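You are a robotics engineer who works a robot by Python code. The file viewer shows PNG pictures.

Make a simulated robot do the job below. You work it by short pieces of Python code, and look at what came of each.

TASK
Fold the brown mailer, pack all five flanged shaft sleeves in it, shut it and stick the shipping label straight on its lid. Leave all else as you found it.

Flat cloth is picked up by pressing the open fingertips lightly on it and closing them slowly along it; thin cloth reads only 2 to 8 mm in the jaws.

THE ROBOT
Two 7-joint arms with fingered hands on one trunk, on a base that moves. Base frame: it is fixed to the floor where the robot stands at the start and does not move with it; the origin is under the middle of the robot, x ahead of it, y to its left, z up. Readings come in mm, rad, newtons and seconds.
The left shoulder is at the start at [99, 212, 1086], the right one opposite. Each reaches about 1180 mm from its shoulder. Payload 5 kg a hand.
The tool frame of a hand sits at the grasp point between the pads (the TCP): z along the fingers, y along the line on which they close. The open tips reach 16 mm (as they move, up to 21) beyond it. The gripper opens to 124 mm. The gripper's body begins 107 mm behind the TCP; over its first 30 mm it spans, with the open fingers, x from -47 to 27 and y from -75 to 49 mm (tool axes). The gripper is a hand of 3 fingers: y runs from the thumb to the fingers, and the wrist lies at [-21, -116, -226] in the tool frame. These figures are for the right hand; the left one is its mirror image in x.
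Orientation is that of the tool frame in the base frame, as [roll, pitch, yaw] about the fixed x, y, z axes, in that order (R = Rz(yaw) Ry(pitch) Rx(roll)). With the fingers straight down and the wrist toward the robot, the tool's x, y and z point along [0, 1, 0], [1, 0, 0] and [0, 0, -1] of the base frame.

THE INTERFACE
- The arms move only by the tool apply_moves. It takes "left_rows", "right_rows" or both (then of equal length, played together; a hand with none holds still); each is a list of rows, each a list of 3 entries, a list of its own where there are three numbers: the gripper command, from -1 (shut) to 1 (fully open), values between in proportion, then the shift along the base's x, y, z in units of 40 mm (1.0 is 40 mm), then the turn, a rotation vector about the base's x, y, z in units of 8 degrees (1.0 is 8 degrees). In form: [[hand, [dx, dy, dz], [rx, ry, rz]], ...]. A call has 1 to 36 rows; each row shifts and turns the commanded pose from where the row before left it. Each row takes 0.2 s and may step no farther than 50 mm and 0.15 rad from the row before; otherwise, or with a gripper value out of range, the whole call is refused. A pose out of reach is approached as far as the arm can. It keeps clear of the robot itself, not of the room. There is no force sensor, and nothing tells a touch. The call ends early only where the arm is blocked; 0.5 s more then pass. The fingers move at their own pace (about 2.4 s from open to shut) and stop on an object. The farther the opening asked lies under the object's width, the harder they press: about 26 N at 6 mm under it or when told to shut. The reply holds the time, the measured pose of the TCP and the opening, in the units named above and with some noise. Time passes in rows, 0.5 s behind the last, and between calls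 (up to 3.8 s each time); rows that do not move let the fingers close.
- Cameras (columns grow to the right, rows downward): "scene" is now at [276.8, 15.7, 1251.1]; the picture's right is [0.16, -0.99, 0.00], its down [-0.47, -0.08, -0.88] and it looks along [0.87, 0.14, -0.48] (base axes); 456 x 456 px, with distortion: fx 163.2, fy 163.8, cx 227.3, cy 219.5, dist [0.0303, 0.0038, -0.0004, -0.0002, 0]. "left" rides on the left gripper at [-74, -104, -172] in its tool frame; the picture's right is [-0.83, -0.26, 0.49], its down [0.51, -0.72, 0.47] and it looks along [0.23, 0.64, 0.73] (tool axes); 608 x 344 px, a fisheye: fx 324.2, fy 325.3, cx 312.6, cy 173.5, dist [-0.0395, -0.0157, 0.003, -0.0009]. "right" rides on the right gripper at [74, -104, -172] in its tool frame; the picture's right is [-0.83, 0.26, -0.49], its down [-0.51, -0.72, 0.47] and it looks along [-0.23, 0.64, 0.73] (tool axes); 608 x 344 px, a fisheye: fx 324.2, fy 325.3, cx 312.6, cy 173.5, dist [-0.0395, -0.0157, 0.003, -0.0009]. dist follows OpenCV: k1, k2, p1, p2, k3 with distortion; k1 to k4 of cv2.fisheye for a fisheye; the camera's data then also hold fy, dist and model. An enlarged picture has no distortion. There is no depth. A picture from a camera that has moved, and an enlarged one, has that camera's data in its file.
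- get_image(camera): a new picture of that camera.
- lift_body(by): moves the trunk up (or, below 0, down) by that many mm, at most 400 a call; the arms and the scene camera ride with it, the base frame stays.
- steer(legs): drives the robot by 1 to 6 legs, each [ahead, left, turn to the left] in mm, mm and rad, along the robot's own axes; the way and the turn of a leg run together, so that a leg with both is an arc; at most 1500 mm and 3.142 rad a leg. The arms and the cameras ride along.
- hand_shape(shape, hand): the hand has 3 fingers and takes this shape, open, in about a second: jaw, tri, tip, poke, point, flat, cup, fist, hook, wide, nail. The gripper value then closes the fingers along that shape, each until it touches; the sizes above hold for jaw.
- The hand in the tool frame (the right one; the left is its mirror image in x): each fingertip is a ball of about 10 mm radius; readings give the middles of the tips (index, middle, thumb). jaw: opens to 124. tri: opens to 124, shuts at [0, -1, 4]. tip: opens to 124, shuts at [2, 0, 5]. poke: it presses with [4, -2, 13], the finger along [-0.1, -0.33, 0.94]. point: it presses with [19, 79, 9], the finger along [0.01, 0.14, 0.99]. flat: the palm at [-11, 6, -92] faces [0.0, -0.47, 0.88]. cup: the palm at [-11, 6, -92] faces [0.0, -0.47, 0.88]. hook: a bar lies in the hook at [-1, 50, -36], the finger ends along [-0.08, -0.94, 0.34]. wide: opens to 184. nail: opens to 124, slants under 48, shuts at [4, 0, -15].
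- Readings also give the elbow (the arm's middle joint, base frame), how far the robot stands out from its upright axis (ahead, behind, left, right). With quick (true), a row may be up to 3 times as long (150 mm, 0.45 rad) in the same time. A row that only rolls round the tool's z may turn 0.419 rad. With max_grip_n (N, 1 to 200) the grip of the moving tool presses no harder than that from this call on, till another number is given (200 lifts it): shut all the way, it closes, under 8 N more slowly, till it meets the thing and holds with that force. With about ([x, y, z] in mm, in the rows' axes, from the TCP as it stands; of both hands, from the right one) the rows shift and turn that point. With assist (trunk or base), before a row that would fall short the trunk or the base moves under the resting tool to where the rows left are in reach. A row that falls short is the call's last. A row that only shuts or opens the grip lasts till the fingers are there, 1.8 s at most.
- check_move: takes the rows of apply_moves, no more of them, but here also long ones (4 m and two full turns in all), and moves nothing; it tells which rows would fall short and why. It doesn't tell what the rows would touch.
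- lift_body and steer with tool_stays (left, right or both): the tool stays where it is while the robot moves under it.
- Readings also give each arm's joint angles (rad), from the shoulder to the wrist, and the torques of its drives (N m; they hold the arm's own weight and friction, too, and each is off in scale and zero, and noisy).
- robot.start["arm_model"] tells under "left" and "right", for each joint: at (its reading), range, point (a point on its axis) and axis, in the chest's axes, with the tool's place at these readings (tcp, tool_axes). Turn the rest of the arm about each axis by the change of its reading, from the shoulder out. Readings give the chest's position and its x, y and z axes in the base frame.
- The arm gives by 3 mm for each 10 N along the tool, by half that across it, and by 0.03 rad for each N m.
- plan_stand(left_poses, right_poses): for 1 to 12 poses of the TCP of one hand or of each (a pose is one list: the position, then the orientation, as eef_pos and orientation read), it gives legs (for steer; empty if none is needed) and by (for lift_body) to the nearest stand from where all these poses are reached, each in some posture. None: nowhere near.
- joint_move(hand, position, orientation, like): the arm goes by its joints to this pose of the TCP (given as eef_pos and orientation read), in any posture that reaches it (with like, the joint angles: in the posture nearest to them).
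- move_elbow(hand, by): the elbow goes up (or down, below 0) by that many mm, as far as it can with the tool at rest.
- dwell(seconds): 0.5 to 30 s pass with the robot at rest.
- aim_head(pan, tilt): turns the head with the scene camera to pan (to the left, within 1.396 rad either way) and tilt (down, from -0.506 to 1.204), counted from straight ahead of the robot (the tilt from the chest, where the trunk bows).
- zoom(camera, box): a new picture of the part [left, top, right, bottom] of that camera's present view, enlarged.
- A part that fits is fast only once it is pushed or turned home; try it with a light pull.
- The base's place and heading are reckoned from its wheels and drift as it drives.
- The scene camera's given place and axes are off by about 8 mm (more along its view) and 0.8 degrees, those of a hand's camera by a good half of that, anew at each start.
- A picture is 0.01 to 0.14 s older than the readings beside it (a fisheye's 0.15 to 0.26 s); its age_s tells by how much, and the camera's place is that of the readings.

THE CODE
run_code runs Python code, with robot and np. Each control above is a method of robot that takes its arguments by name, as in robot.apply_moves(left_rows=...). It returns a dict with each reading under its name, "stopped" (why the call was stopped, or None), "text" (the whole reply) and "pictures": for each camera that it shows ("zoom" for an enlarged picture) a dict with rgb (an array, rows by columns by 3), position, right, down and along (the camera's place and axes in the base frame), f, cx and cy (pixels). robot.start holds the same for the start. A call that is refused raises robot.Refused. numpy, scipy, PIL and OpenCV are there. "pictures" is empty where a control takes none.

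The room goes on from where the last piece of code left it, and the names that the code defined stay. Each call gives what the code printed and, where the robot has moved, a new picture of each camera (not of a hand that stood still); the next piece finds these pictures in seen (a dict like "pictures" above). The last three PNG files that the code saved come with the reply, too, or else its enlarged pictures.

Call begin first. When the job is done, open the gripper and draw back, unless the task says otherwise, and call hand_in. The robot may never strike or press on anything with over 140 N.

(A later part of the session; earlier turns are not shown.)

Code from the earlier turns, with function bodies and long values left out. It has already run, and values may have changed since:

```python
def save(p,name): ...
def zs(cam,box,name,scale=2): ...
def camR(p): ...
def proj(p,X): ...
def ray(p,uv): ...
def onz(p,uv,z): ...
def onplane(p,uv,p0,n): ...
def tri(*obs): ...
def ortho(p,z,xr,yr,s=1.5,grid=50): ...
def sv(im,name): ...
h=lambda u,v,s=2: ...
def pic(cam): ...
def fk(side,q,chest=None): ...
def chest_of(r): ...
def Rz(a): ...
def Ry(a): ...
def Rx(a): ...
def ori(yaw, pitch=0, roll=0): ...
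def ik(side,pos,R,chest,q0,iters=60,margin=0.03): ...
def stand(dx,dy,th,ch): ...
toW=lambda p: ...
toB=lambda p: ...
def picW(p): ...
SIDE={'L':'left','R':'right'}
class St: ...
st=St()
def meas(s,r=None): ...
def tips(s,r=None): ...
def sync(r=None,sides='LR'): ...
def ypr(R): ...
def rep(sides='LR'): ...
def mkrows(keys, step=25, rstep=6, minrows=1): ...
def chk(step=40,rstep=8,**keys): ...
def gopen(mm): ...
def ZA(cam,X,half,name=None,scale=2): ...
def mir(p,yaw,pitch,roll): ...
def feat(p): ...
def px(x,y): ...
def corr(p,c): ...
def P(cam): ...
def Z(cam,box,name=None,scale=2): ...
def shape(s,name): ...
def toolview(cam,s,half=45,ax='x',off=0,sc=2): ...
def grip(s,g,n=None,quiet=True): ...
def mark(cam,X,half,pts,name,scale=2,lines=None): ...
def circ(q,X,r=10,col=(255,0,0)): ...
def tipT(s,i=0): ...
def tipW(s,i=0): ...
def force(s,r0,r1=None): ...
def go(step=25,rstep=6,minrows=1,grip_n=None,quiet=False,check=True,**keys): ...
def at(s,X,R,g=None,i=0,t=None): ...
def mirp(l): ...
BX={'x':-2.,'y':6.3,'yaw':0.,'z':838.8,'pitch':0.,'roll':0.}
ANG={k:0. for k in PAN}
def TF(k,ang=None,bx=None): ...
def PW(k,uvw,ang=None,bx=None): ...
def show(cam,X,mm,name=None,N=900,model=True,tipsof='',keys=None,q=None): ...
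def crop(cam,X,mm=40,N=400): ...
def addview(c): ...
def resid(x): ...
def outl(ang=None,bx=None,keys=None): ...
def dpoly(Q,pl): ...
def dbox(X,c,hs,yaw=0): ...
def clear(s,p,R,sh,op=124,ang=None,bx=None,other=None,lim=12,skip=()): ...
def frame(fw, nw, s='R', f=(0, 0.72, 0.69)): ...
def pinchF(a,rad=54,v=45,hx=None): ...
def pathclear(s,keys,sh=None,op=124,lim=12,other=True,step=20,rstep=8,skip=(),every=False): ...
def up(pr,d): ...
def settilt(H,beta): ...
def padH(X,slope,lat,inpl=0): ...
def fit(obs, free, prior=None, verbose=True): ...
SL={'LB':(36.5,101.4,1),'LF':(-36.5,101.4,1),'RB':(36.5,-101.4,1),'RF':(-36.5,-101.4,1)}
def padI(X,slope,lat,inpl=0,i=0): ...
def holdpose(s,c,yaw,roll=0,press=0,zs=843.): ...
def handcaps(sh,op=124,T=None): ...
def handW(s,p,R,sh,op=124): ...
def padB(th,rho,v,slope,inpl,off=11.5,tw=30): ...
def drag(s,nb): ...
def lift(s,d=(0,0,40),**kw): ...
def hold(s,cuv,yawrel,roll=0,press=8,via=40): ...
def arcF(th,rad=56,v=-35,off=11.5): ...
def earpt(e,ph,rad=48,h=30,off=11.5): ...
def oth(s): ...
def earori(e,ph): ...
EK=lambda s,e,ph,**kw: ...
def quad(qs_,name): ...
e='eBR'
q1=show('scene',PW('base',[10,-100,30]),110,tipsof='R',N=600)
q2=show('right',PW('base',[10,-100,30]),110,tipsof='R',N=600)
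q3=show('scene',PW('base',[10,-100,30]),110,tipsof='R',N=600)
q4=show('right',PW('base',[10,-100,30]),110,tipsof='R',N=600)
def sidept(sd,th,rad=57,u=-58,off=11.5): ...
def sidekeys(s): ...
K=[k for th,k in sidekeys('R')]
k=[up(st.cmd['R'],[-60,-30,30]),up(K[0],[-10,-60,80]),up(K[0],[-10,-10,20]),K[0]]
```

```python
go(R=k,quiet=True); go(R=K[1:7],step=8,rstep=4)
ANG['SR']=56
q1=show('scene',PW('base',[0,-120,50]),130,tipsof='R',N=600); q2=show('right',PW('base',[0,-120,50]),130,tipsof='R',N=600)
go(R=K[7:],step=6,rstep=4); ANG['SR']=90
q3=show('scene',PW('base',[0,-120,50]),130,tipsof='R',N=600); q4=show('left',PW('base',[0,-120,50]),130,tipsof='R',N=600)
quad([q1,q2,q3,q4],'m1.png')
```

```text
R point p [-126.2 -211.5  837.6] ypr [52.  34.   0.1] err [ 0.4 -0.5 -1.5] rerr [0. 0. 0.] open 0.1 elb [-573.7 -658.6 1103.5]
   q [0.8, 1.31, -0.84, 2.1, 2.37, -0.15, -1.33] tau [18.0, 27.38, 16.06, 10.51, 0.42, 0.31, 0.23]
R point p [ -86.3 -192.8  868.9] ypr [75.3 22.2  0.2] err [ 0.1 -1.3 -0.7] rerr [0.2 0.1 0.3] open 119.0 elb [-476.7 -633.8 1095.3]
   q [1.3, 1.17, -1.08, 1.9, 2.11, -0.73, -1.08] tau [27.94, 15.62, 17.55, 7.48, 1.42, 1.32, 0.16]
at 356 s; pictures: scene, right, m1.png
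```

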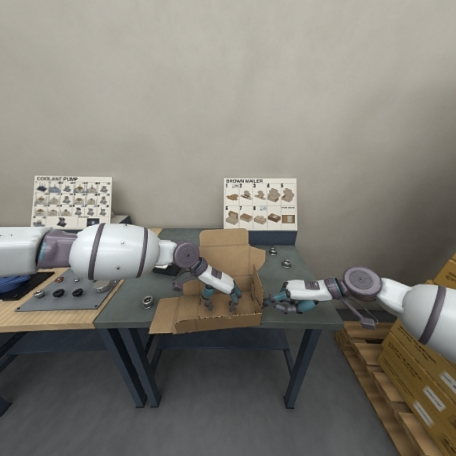

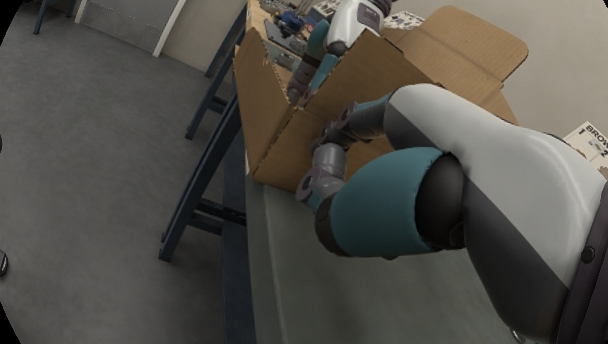

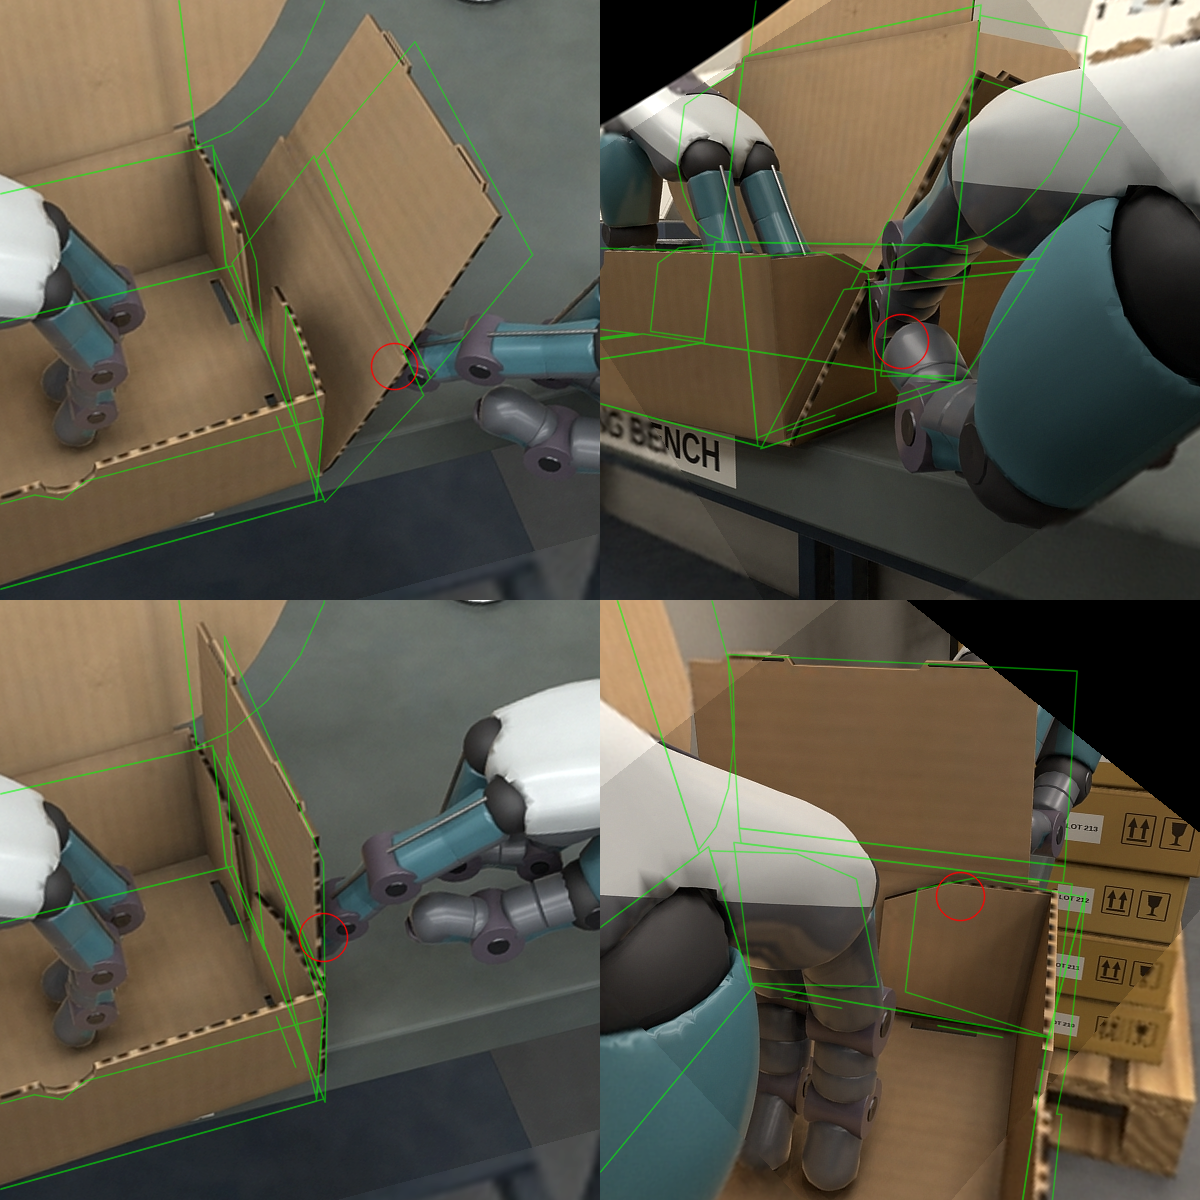

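```python
fit([(q3,'base',SL['RB'],(224,302)),(q4,'base',SL['RF'],(343,428)),(q3,'F',(-142,-104.7),(318,393)),(q3,'B',(142,-104.7),(190,132)),(q4,'IR',(63.4,-258.5),(92,60)),(q3,'F',(-142,-10),(97,467))],['x','y','yaw','F','B','SR'])
p,R=st.cmd['R']; Rb=TF('base')[0]
go(R=[(p+Rb@[0,-25,-3],R),(p+Rb@[0,-60,-10],R),(p+Rb@[0,-110,0],R),(p+Rb@[0,-170,60],R)],step=10,quiet=True)
lift('L',(0,0,12)); grip('L',gopen(22))
hold('L',[8,62],-90,0,10,via=14)
ANG['SR']=52
q1=show('scene',PW('base',[0,-30,50]),200,'m1.png',tipsof='L',N=900); q2=show('left',PW('base',[0,-100,50]),130,'m2.png',tipsof='L',N=700)
```

```text
{'x': -60.5, 'y': 2.9, 'yaw': 5.5, 'F': 84.4, 'B': 80.4, 'SR': 90.3} res [0.6 1.4 1.6 0.  1.9 1.9]
hold L [  0.6  -4.1 -21.2] [854.8 855.  856.2]
at 366 s; pictures: scene, right, left, m1.png, m2.png
```

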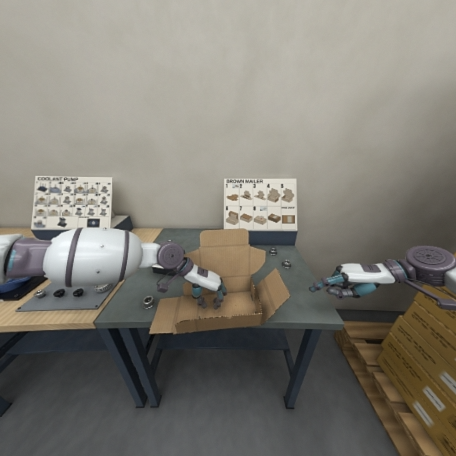

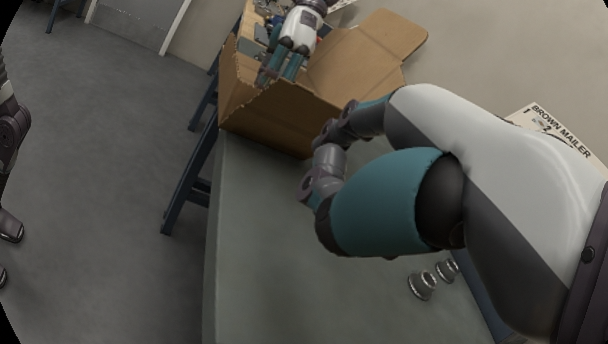

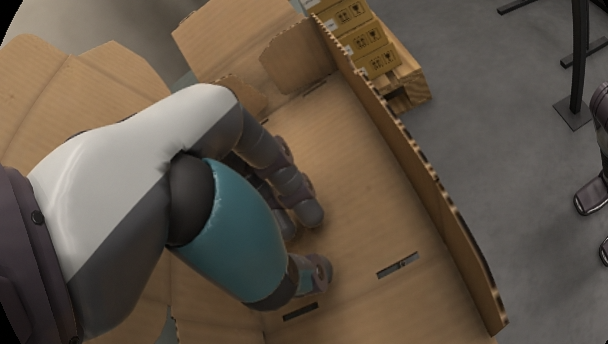

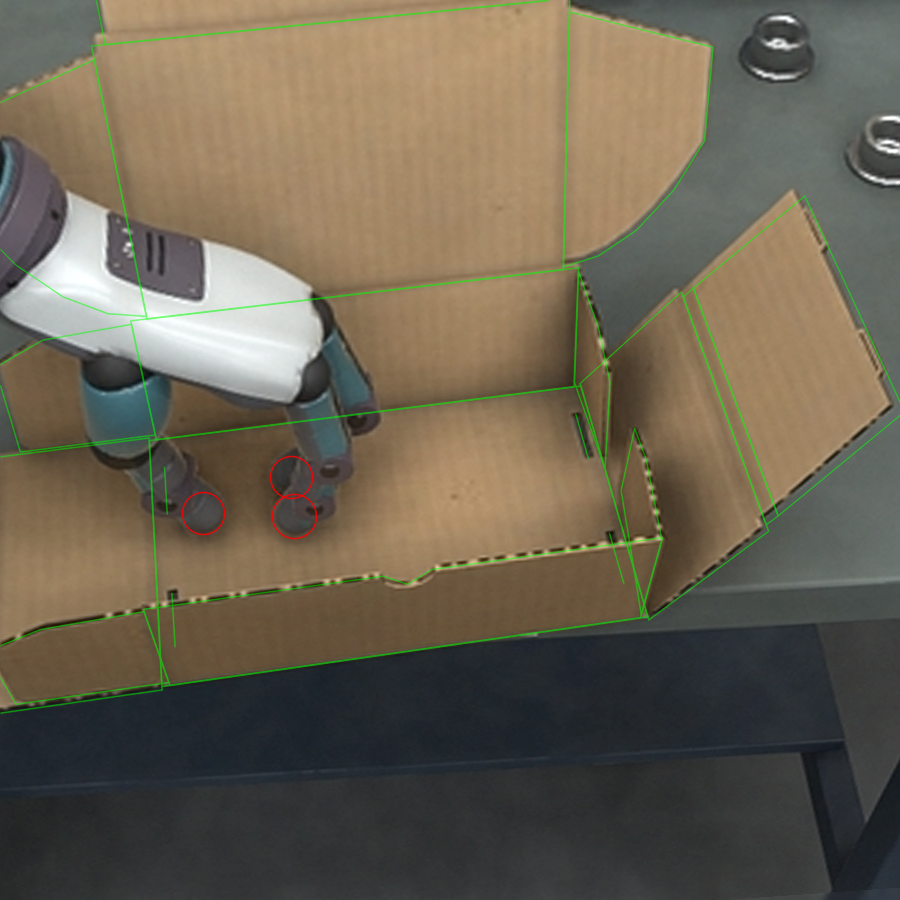

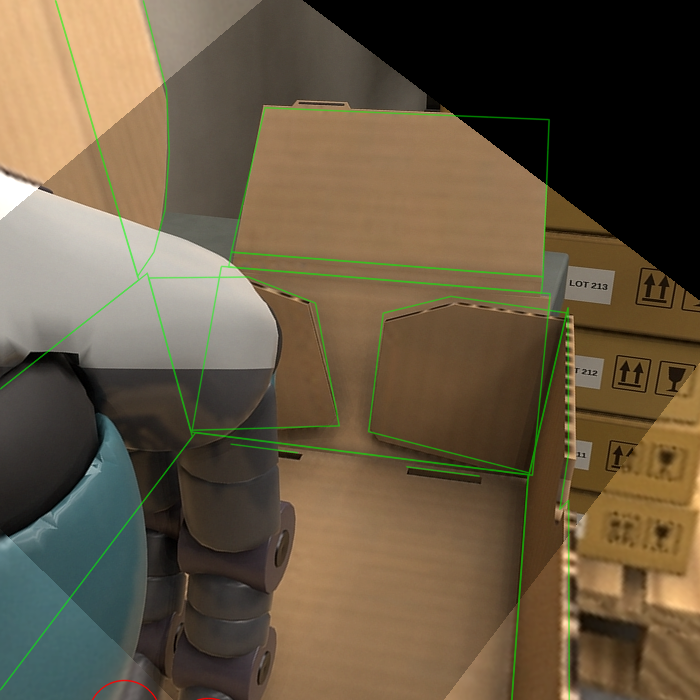

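```python
ANG['SR']=54
def rollkey(s,S,Pp,I,pitch,op,rho,u=-4,off=11.5):
    sg=1 if s=='L' else -1; a=dict(ANG,**{'S'+s:S,'P'+s:Pp,'I'+s:I})
    X=PW('I'+s,(u,sg*(188.7+rho),-off),a); R=ori(-sg*90+BX['yaw'],pitch); t=np.array([sg*3.5,10+61.3*op/124,4.8])
    return (X-R@t,R,gopen(op)),a
RK=[(42,0,0,40,45,25),(54,0,0,38,45,28),(64,4,4,34,45,32),(77,10,9,27,50,38),(90,15,13,18,58,44),(90,30,15,10,65,46),(90,48,20,3,70,47),(90,65,25,0,70,48),(90,82,30,0,62,48),(90,90,45,0,47,48),(90,90,60,0,34,48),(90,90,75,0,21,48),(90,90,88,0,10,48)]
for rk in RK:
    (p,R,g),a=rollkey('R',*rk); a['SR']=max(a['SR'],54); print(rk[:3],clear('R',p,R,'jaw',rk[4],ang=a,other=oth('L'),lim=14,skip=('eFR','eBR')),'| L',clear(*oth('L'),ang=a,lim=20,skip=('base','table','SL')))
shape('R','jaw'); grip('R',gopen(45),quiet=False)
k0=rollkey('R',*RK[0])[0]; k=[up(k0,[5,-50,30]),k0]; pathclear('R',k,lim=25); _=chk(R=k+[rollkey('R',*rk)[0] for rk in RK[1:]],step=60,rstep=10)
```

```text
(42, 0, 0) IR/mi0:-9 table/th2:12 | L 
(54, 0, 0) IR/ix1:-11 | L 
(64, 4, 4) IR/mi1:-11 | L 
(77, 10, 9) IR/mi1:-6 | L 
(90, 15, 13) IR/mi2:-0 | L 
(90, 30, 15) IR/mi2:-0 | L 
(90, 48, 20) IR/mi2:-0 | L 
(90, 65, 25) IR/mi2:-0 | L 
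(90, 82, 30) IR/mi2:-0 | L 
(90, 90, 45) IR/ix2:0 SR/th2:6 PR/th1:11 | L 
(90, 90, 60) IR/ix2:-0 SR/th2:2 PR/th1:9 | L 
(90, 90, 75) SR/th2:-1 IR/ix2:-0 PR/th1:11 | L 
(90, 90, 88) SR/th2:-1 IR/ix2:-0 | L 
44.2 [[8.6, 31.1, 5.3], [-17.1, 31.8, 5.4], [0.1, -32.7, 3.5]] None
R 8 rows; close: IR/mi0:-9@7 table/th2:13@7
every row is in reach
right fingertips at the last pose, as now bent (base frame): [[748.0, -95.0, 867.0], [771.0, -87.0, 867.0], [778.0, -153.0, 868.0]]
at 369 s; pictures: scene, right
```

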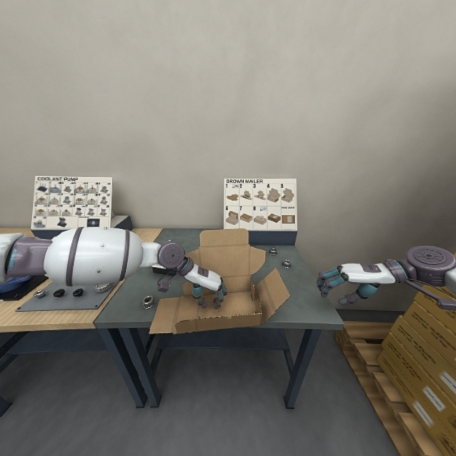

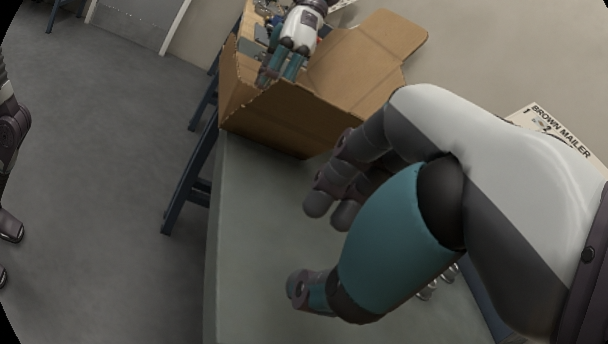

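```python
RK=[(44,0,0,42,75,56),(54,0,0,42,75,52),(64,4,4,38,75,52),(77,10,9,28,75,50),(90,15,13,18,75,48),(90,30,15,10,72,48),(90,48,20,3,70,48),(90,65,25,0,70,48),(90,82,30,0,62,48),(90,90,45,0,47,48),(90,90,60,0,34,48),(90,90,75,0,21,48),(90,90,88,0,10,48)]
for rk in RK[:5]:
    (p,R,g),a=rollkey('R',*rk); a['SR']=max(a['SR'],54); print(rk[:3],clear('R',p,R,'jaw',rk[4],ang=a,other=oth('L'),lim=14,skip=('eFR','eBR')))
k0=rollkey('R',*RK[0])[0]; k=[up(k0,[5,-50,30]),k0]; pathclear('R',k,lim=25); go(R=k,quiet=True)
def dokeys(s,idx,step=7):
    go(**{s:[rollkey(s,*RK[i])[0] for i in idx]},step=step,rstep=3); ANG.update({k:v for k,v in rollkey(s,*RK[idx[-1]])[1].items()})
def look(s,mm=110):
    o='left' if s=='R' else 'right'; c=PW('base',[0,(1 if s=='L' else -1)*85,70])
    return [show('scene',c,mm,tipsof=s,N=600),show(SIDE[s],c,mm,tipsof=s,N=600)]
dokeys('R',[1,2,3,4]); A=look('R'); dokeys('R',[5,6]); B=look('R'); quad(A+B,'m1.png')
```

```text
(44, 0, 0) IR/mi1:10
(54, 0, 0) IR/mi1:-11
(64, 4, 4) IR/mi1:-7
(77, 10, 9) IR/mi1:-3
(90, 15, 13) IR/mi2:-0
R 7 rows; close: IR/mi1:10@6 table/th2:16@6
R jaw p [ -53.9 -138.6  959.9] ypr [95.4 18.1  0.1] err [ 0.7 -1.2  0.1] rerr [ 0.1  0.1 -0.1] open 74.6 elb [-369.4 -579.5 1104.9]
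   q [1.58, 0.96, -1.12, 1.75, 2.14, -1.13, -1.1] tau [35.08, 9.62, 18.35, 4.23, 1.48, 0.79, 0.1]
R jaw p [ -57.2 -106.4  951.3] ypr [95.5  2.8 -0.1] err [ 0.5 -1.3  0.2] rerr [-0.2 -0.1  0. ] open 69.9 elb [-327.9 -548.9 1133.4]
   q [1.72, 0.88, -1.25, 1.81, 1.88, -1.18, -0.85] tau [36.68, 6.96, 17.92, 3.57, 0.9, 0.99, -0.15]
at 377 s; pictures: scene, right, m1.png
```

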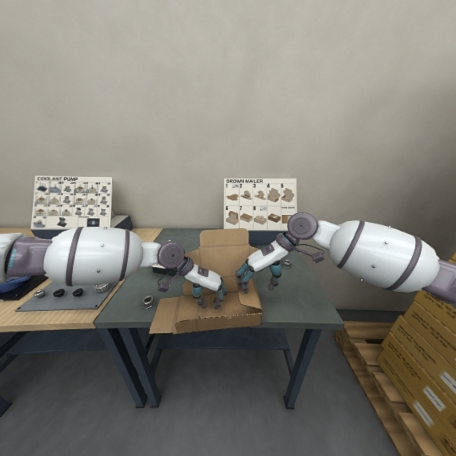

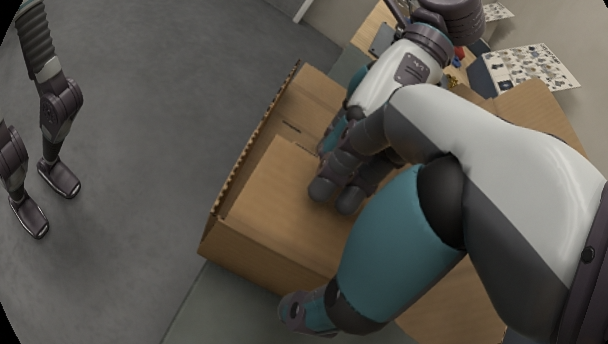

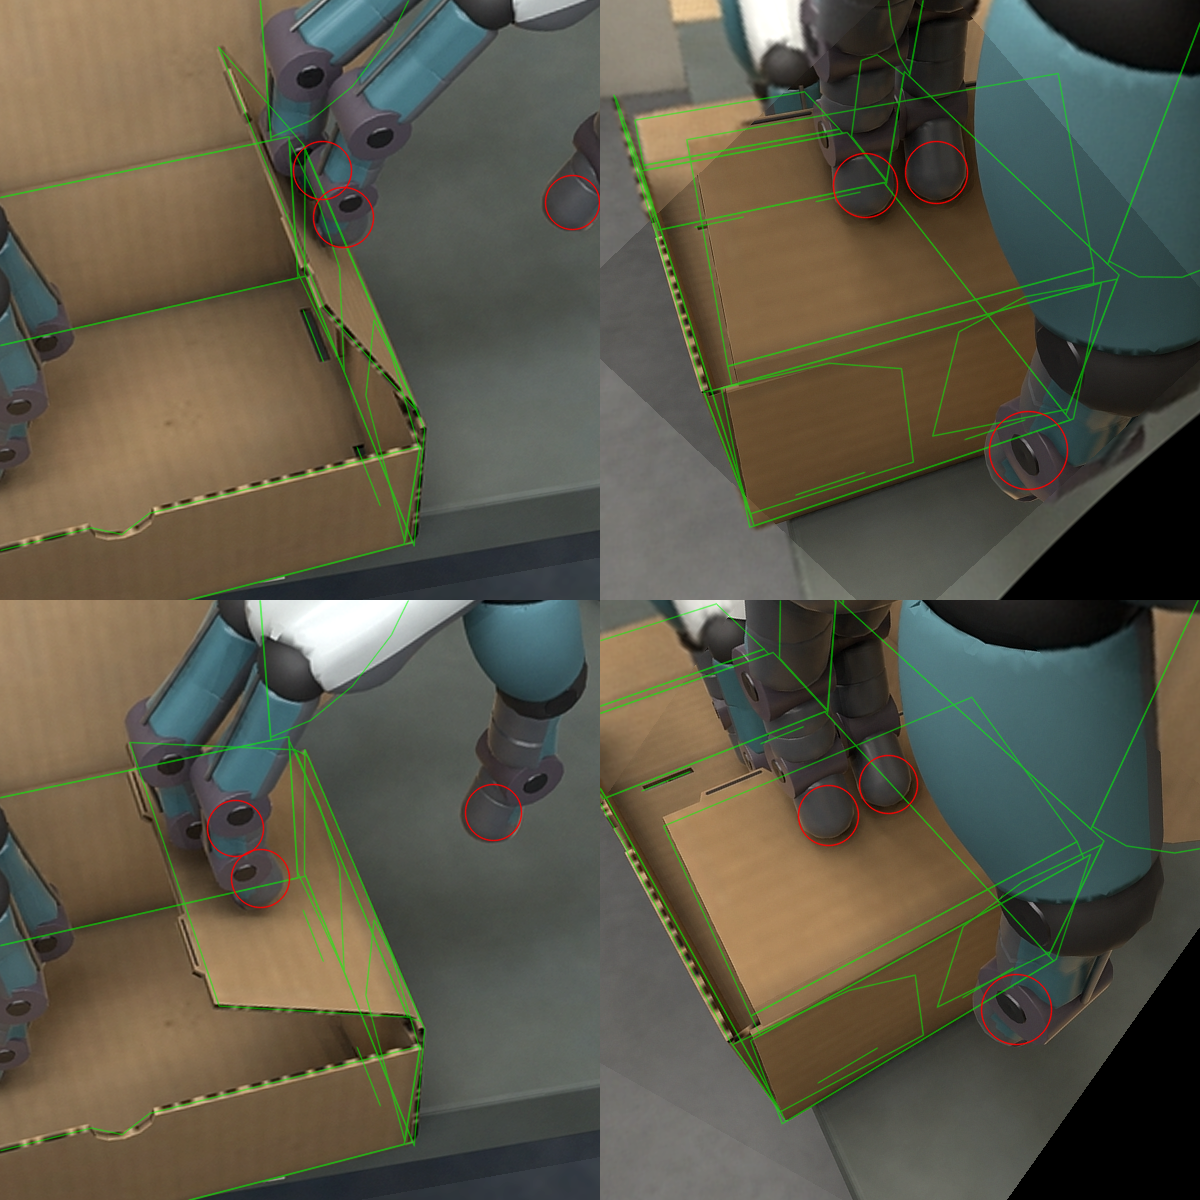

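```python
rb=st.last
dokeys('R',[7,8]); print(force('R',rb)); A=look('R'); dokeys('R',[9]); print(force('R',rb),st.last['right_fingertips']); B=look('R'); quad(A+B,'m1.png')
show('left',PW('base',[0,-85,50]),90,'m2.png',tipsof='R',N=700);
```

```text
R jaw p [-59.1 -89.4 914.1] ypr [95.7 -0.1 -0.1] err [-0.   1.2  0.2] rerr [-0.1 -0.1  0.2] open 61.6 elb [-317.7 -535.3 1118.4]
   q [1.69, 0.84, -1.28, 1.81, 1.8, -1.17, -0.81] tau [35.42, 7.49, 15.81, 3.99, 0.69, 0.38, 0.09]
[-1.8 -1.1 -2.4]
R jaw p [-57.9 -88.8 898.9] ypr [95.6  0.1 -0.2] err [1.2 1.1 4.5] rerr [ 0.2 -0.2  0.1] open 44.5 elb [-316.  -536.1 1113.6]
   q [1.67, 0.83, -1.3, 1.8, 1.78, -1.14, -0.83] tau [32.36, 6.68, 13.45, 3.65, -0.41, 0.43, -0.07]
[ 0.5 -0.3 -9.1] [[7.8, 28.8, 4.7], [-15.3, 32.2, 3.7], [0.5, -27.3, 2.5]]
at 380 s; pictures: scene, right, m1.png, m2.png
```

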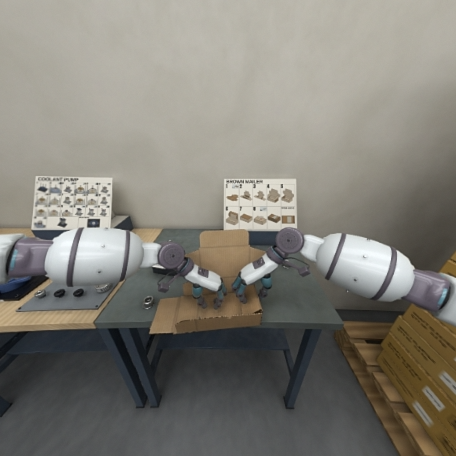

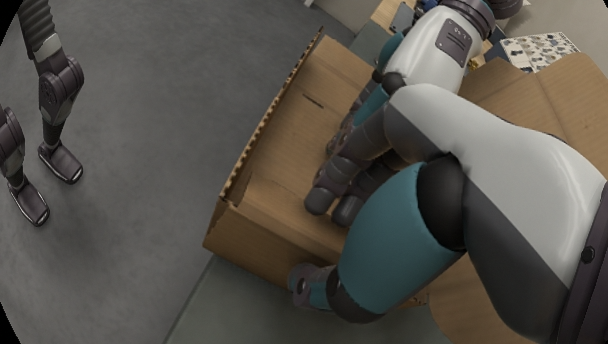

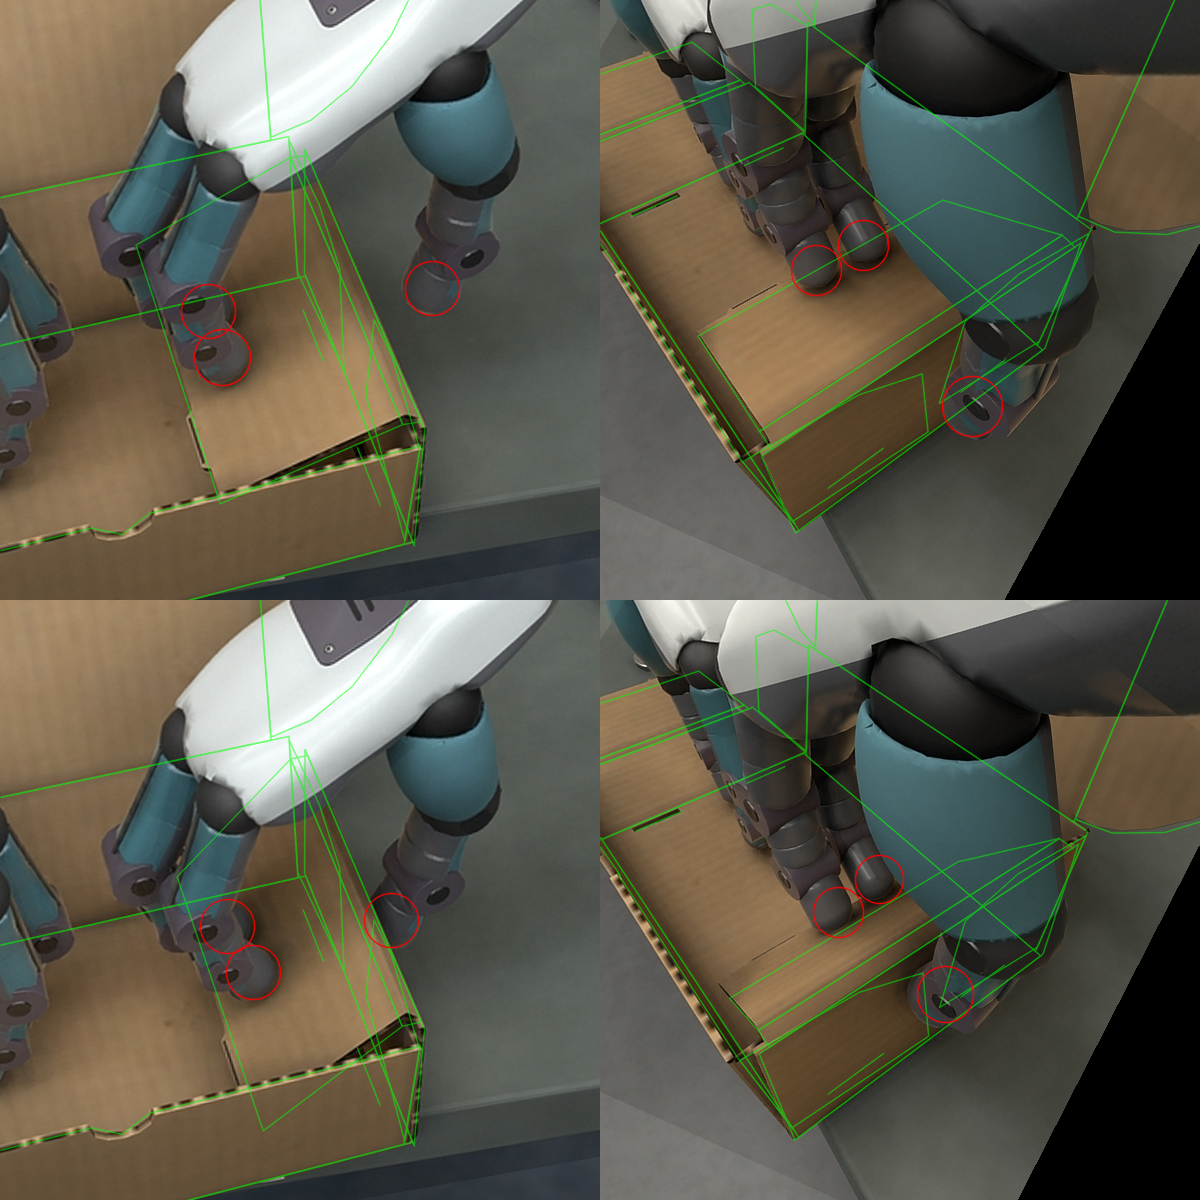

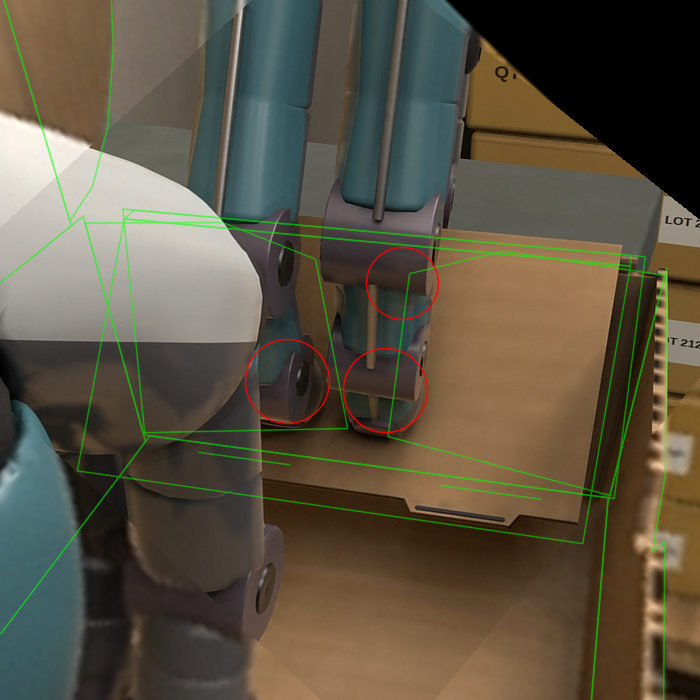

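```python
A=[show('scene',PW('base',[-66,-100,70]),35,N=600,model=False),show('scene',PW('base',[70,-100,70]),35,N=600,model=False),show('right',PW('base',[-66,-100,70]),30,N=600,model=False),show('right',PW('base',[75,-106,60]),40,N=600,model=False)]
quad(A,'m1.png')
```

```text
at 380 s; pictures: m1.png
```

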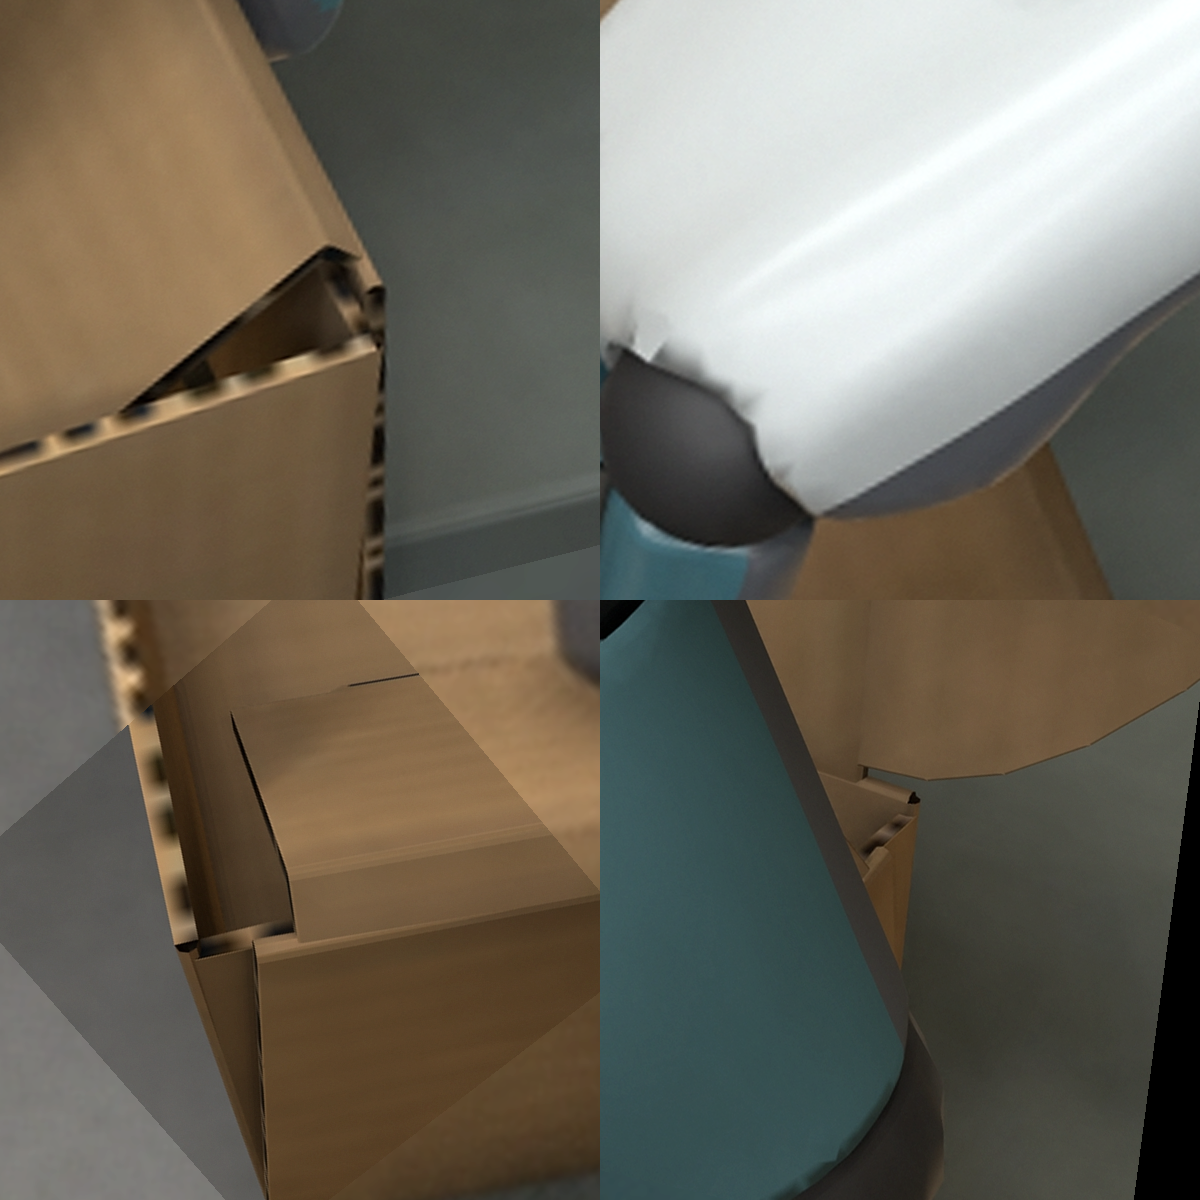

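```python
RK+= [(90,70,70,0,48,48),(90,76,76,0,39,48),(90,82,82,0,29,48),(90,87,87,0,18,48),(90,91,91,0,8,48)]
dokeys('R',[13,14]); print(force('R',rb),st.last['right_fingertips']); A=look('R')
dokeys('R',[15]); print(force('R',rb),st.last['right_fingertips']); B=look('R'); quad(A+B,'m1.png')
show('left',PW('base',[0,-95,35]),90,'m2.png',tipsof='R',N=700);
```

```text
R jaw p [-58.6 -90.9 894.7] ypr [95.6  1.1 -0.6] err [0.1 4.6 9.8] rerr [ 1.2 -0.5  0.1] open 45.0 elb [-322.5 -539.2 1109.9]
   q [1.66, 0.84, -1.29, 1.79, 1.79, -1.13, -0.86] tau [26.43, 12.48, 8.18, 0.55, -1.92, -1.98, -0.16]
[ -1.7  -8.7 -17.4] [[7.6, 31.5, 3.4], [-15.6, 34.1, 3.7], [0.3, -26.2, 3.3]]
R jaw p [-59.4 -91.4 892.2] ypr [95.6  1.8 -0.5] err [-1.1  7.4 14. ] rerr [ 1.8 -0.3  0.1] open 45.2 elb [-323.9 -539.6 1107.6]
   q [1.65, 0.85, -1.29, 1.79, 1.8, -1.12, -0.87] tau [20.46, 16.26, 3.8, -1.87, -3.54, -3.04, -0.44]
[ -0.7 -12.4 -26.7] [[7.5, 32.2, 4.5], [-14.8, 35.2, 4.5], [-0.4, -26.7, 2.3]]
at 382 s; pictures: scene, right, m1.png, m2.png
```

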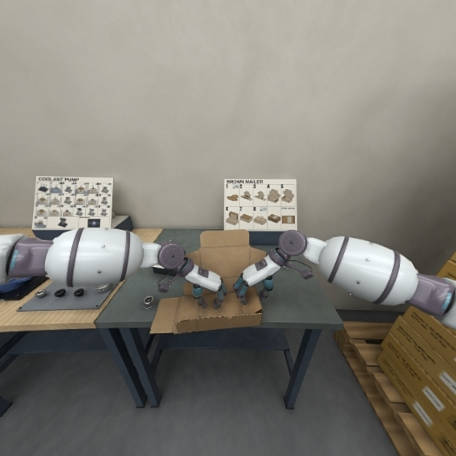

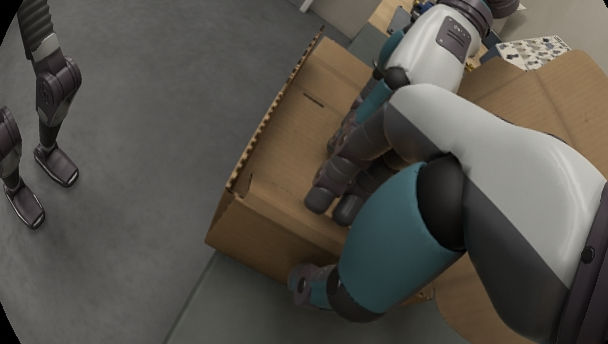

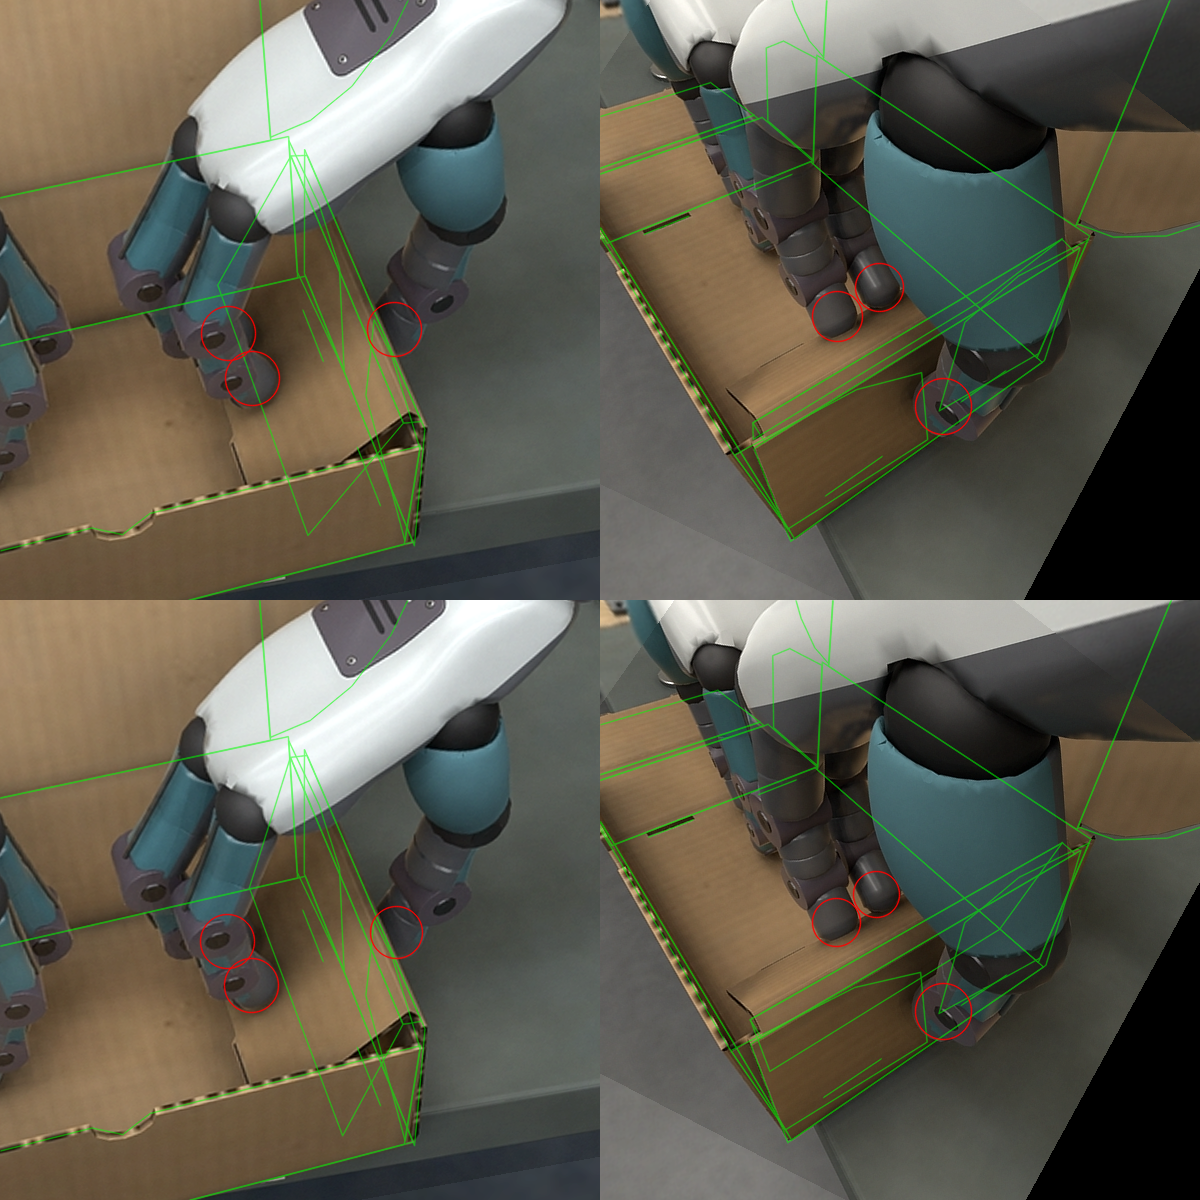

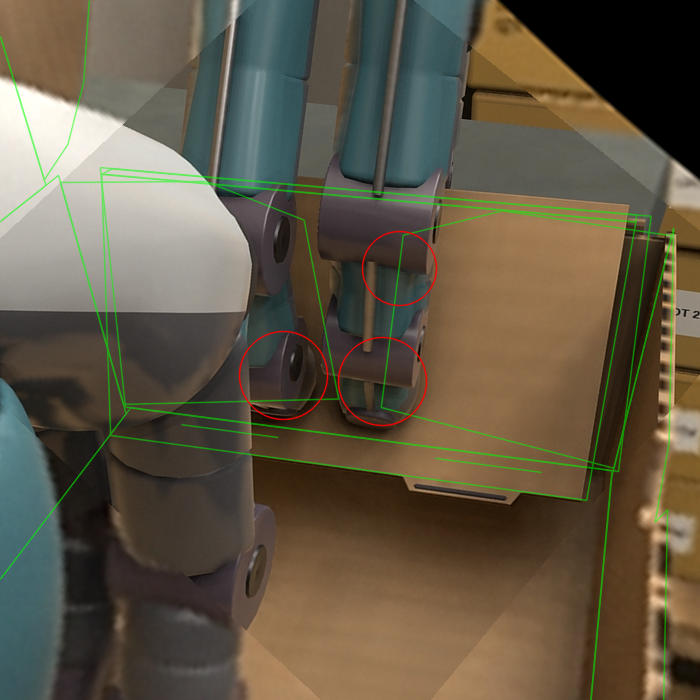

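```python
RK.append((90,61,61,0,58,48)); dokeys('R',[18]); print(force('R',rb),st.last['right_fingertips'])
lift('L',(0,0,15)); grip('L',gopen(80))
T0=PW('T',(344-28,35,0)); print(T0)
Rl=ori(-25+BX['yaw'],0); ft=np.array([3.5,50,5.])
kk=[(st.cmd['L'][0]+[-15,15,110],ori(-80,0,5)),(np.array([-90,120,1080]),ori(-50,0,5)),(T0+[-60,15,70]-Rl@ft,Rl),(T0+[28,0,62]-Rl@ft,Rl),(T0+[26,0,0]-Rl@ft,Rl)]
pathclear('L',kk,lim=25); _=chk(L=kk,step=50,rstep=10)
```

```text
R jaw p [-59.2 -91.  908.9] ypr [95.5 -0.1 -0.1] err [-0.2  0.4  1. ] rerr [-0.1 -0.1  0. ] open 57.5 elb [-316.9 -535.5 1119.6]
   q [1.68, 0.84, -1.28, 1.81, 1.78, -1.16, -0.82] tau [36.93, 6.55, 17.64, 3.61, 0.79, 0.64, 0.06]
[-1.  -1.1  0.1] [[7.9, 39.4, 5.2], [-16.2, 40.3, 4.9], [-0.3, -40.7, 3.6]]
[  48.9   48.5 1084.6]
L 26 rows; close: T/ix2:4@23 other:mi0/mi0:4@1 other:mi1/mi0:9@0 SL/th2:21@0 base/th2:22@0 table/th2:25@0
every row is in reach
left fingertips at the last pose, as now bent (base frame): [[856.0, 42.0, 1087.0], [859.0, 67.0, 1087.0], [757.0, 61.0, 1087.0]]
at 386 s; pictures: scene, right, left
```

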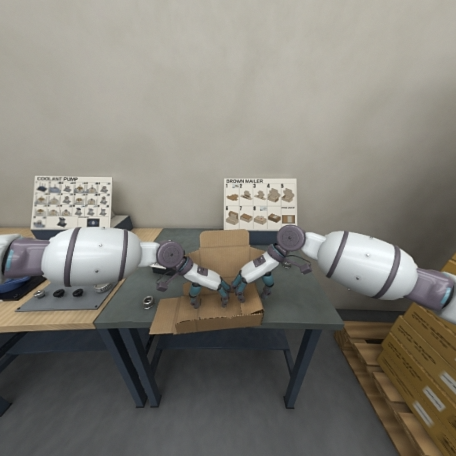

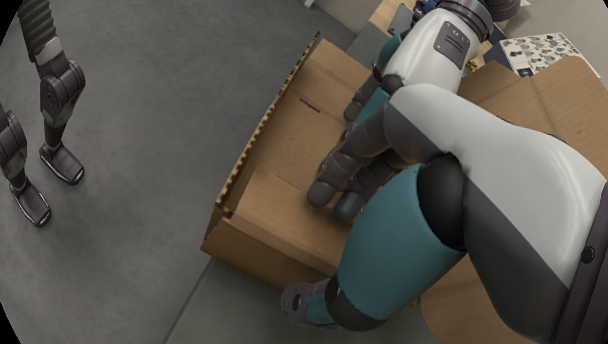

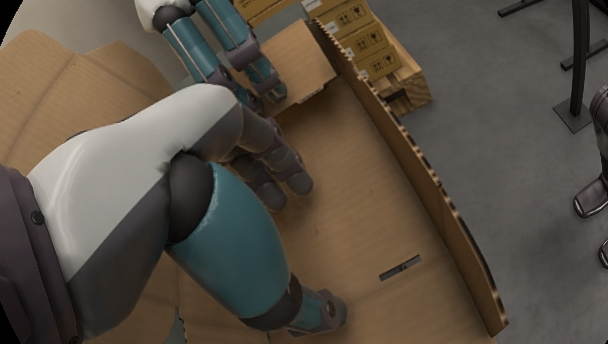

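```python
kk=[up(st.cmd['L'],[0,25,10]),(st.cmd['L'][0]+[-15,35,110],ori(-80,0,5))]+kk[1:]
pathclear('L',kk,lim=25); go(L=kk,quiet=True)
A=[show('scene',PW('base',[30,-40,120]),200,tipsof='L',N=600),show('right',PW('base',[75,-106,60]),60,N=600)]
p,R=st.cmd['L']; Rb=TF('base')[0]
go(L=[(p+Rb@[-50,0,3],R),(p+Rb@[-95,0,0],R)],step=8)
ANG.update(B=89,lid=7,T=3)
B=[show('scene',PW('base',[30,-40,120]),200,tipsof='L',N=600),show('right',PW('base',[75,-106,60]),60,N=600)]; quad(A+B,'m1.png')
```

```text
L 28 rows; close: T/ix2:4@25 SL/th2:8@0 base/ix2:11@0 table/th2:11@0 other:mi1/mi0:23@0
L jaw p [ -68.1   51.3 1091.2] ypr [-19.6   0.3  -0.3] err [-0.2 -1.6  1.6] rerr [-0.4 -0.2 -0. ] open 80.4 elb [-316.3  522.4 1399.6]
   q [2.55, 0.76, -1.95, 2.17, 1.24, -1.04, 1.21] tau [36.35, -4.91, 14.21, -2.81, -0.66, 0.95, 0.23]
at 395 s; pictures: scene, left, m1.png
```

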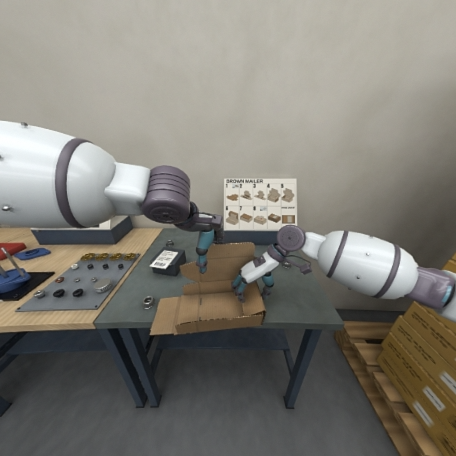

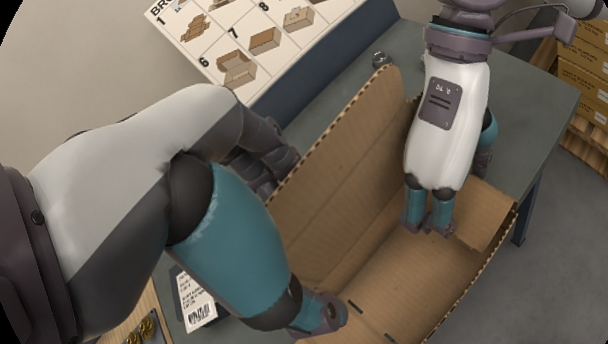

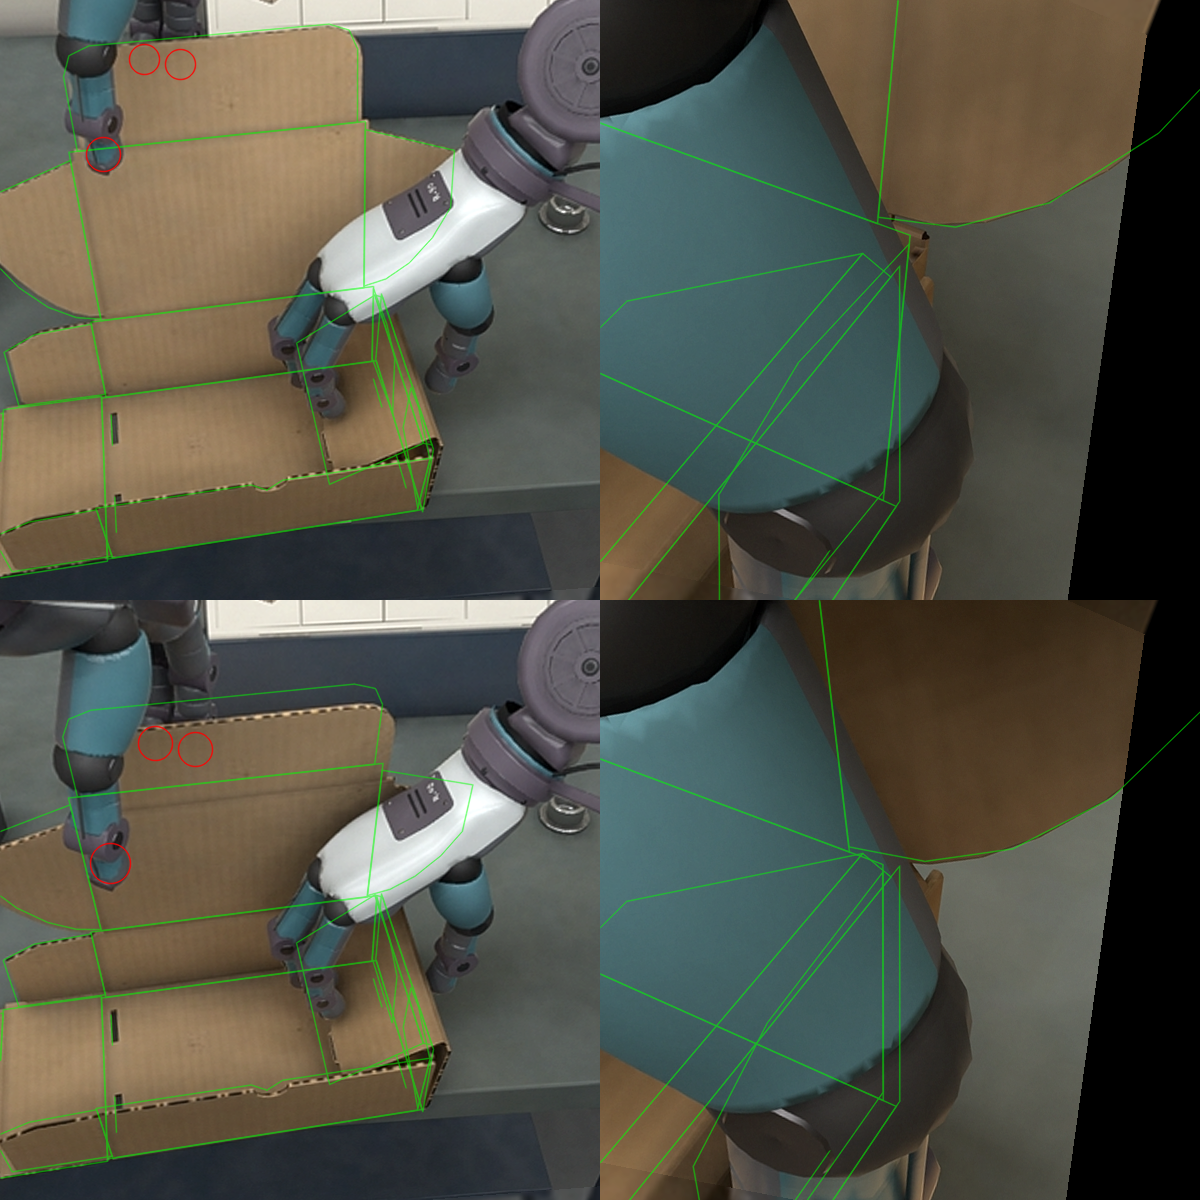

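```python
p,R=st.cmd['L']; go(L=[(p+Rb@[10,0,1],R)],quiet=True); rb=st.last
def press(s,T,op,rho=48):
    k,a=rollkey(s,90,T/2,T/2,0,op,rho); go(**{s:[k]},step=4,quiet=True); ANG.update(a); f=force(s,rb)
    print(T,'F',f,'err',meas(s)[0]-st.cmd[s][0],'open',st.last[SIDE[s]+'_opening'],st.last[SIDE[s]+'_fingertips']); return np.linalg.norm(f)
for T,op in ((128,50),(136,46),(144,40),(152,35)):
    if press('R',T,op)>13: break
A=look('R'); B=[show('left',PW('base',[0,-95,50]),100,tipsof='R',N=600),show('scene',PW('base',[30,-40,120]),200,tipsof='L',N=600)]; quad(A+B,'m1.png')
```

```text
128 F [ 0.4  0.6 -3.6] err [0.1 0.1 1. ] open 50.6 [[7.9, 31.7, 4.6], [-15.9, 37.5, 4.4], [0.0, -34.0, 3.2]]
136 F [ -0.8  -1.1 -12.1] err [1.2 2.  5.6] open 48.1 [[8.3, 31.0, 5.2], [-15.8, 35.3, 5.1], [0.0, -34.0, 3.2]]
144 F [ -0.   -2.6 -20.5] err [2.4 2.2 9.7] open 48.2 [[8.4, 30.9, 3.4], [-16.2, 34.8, 3.5], [-0.2, -34.4, 4.2]]
at 398 s; pictures: scene, right, left, m1.png
```

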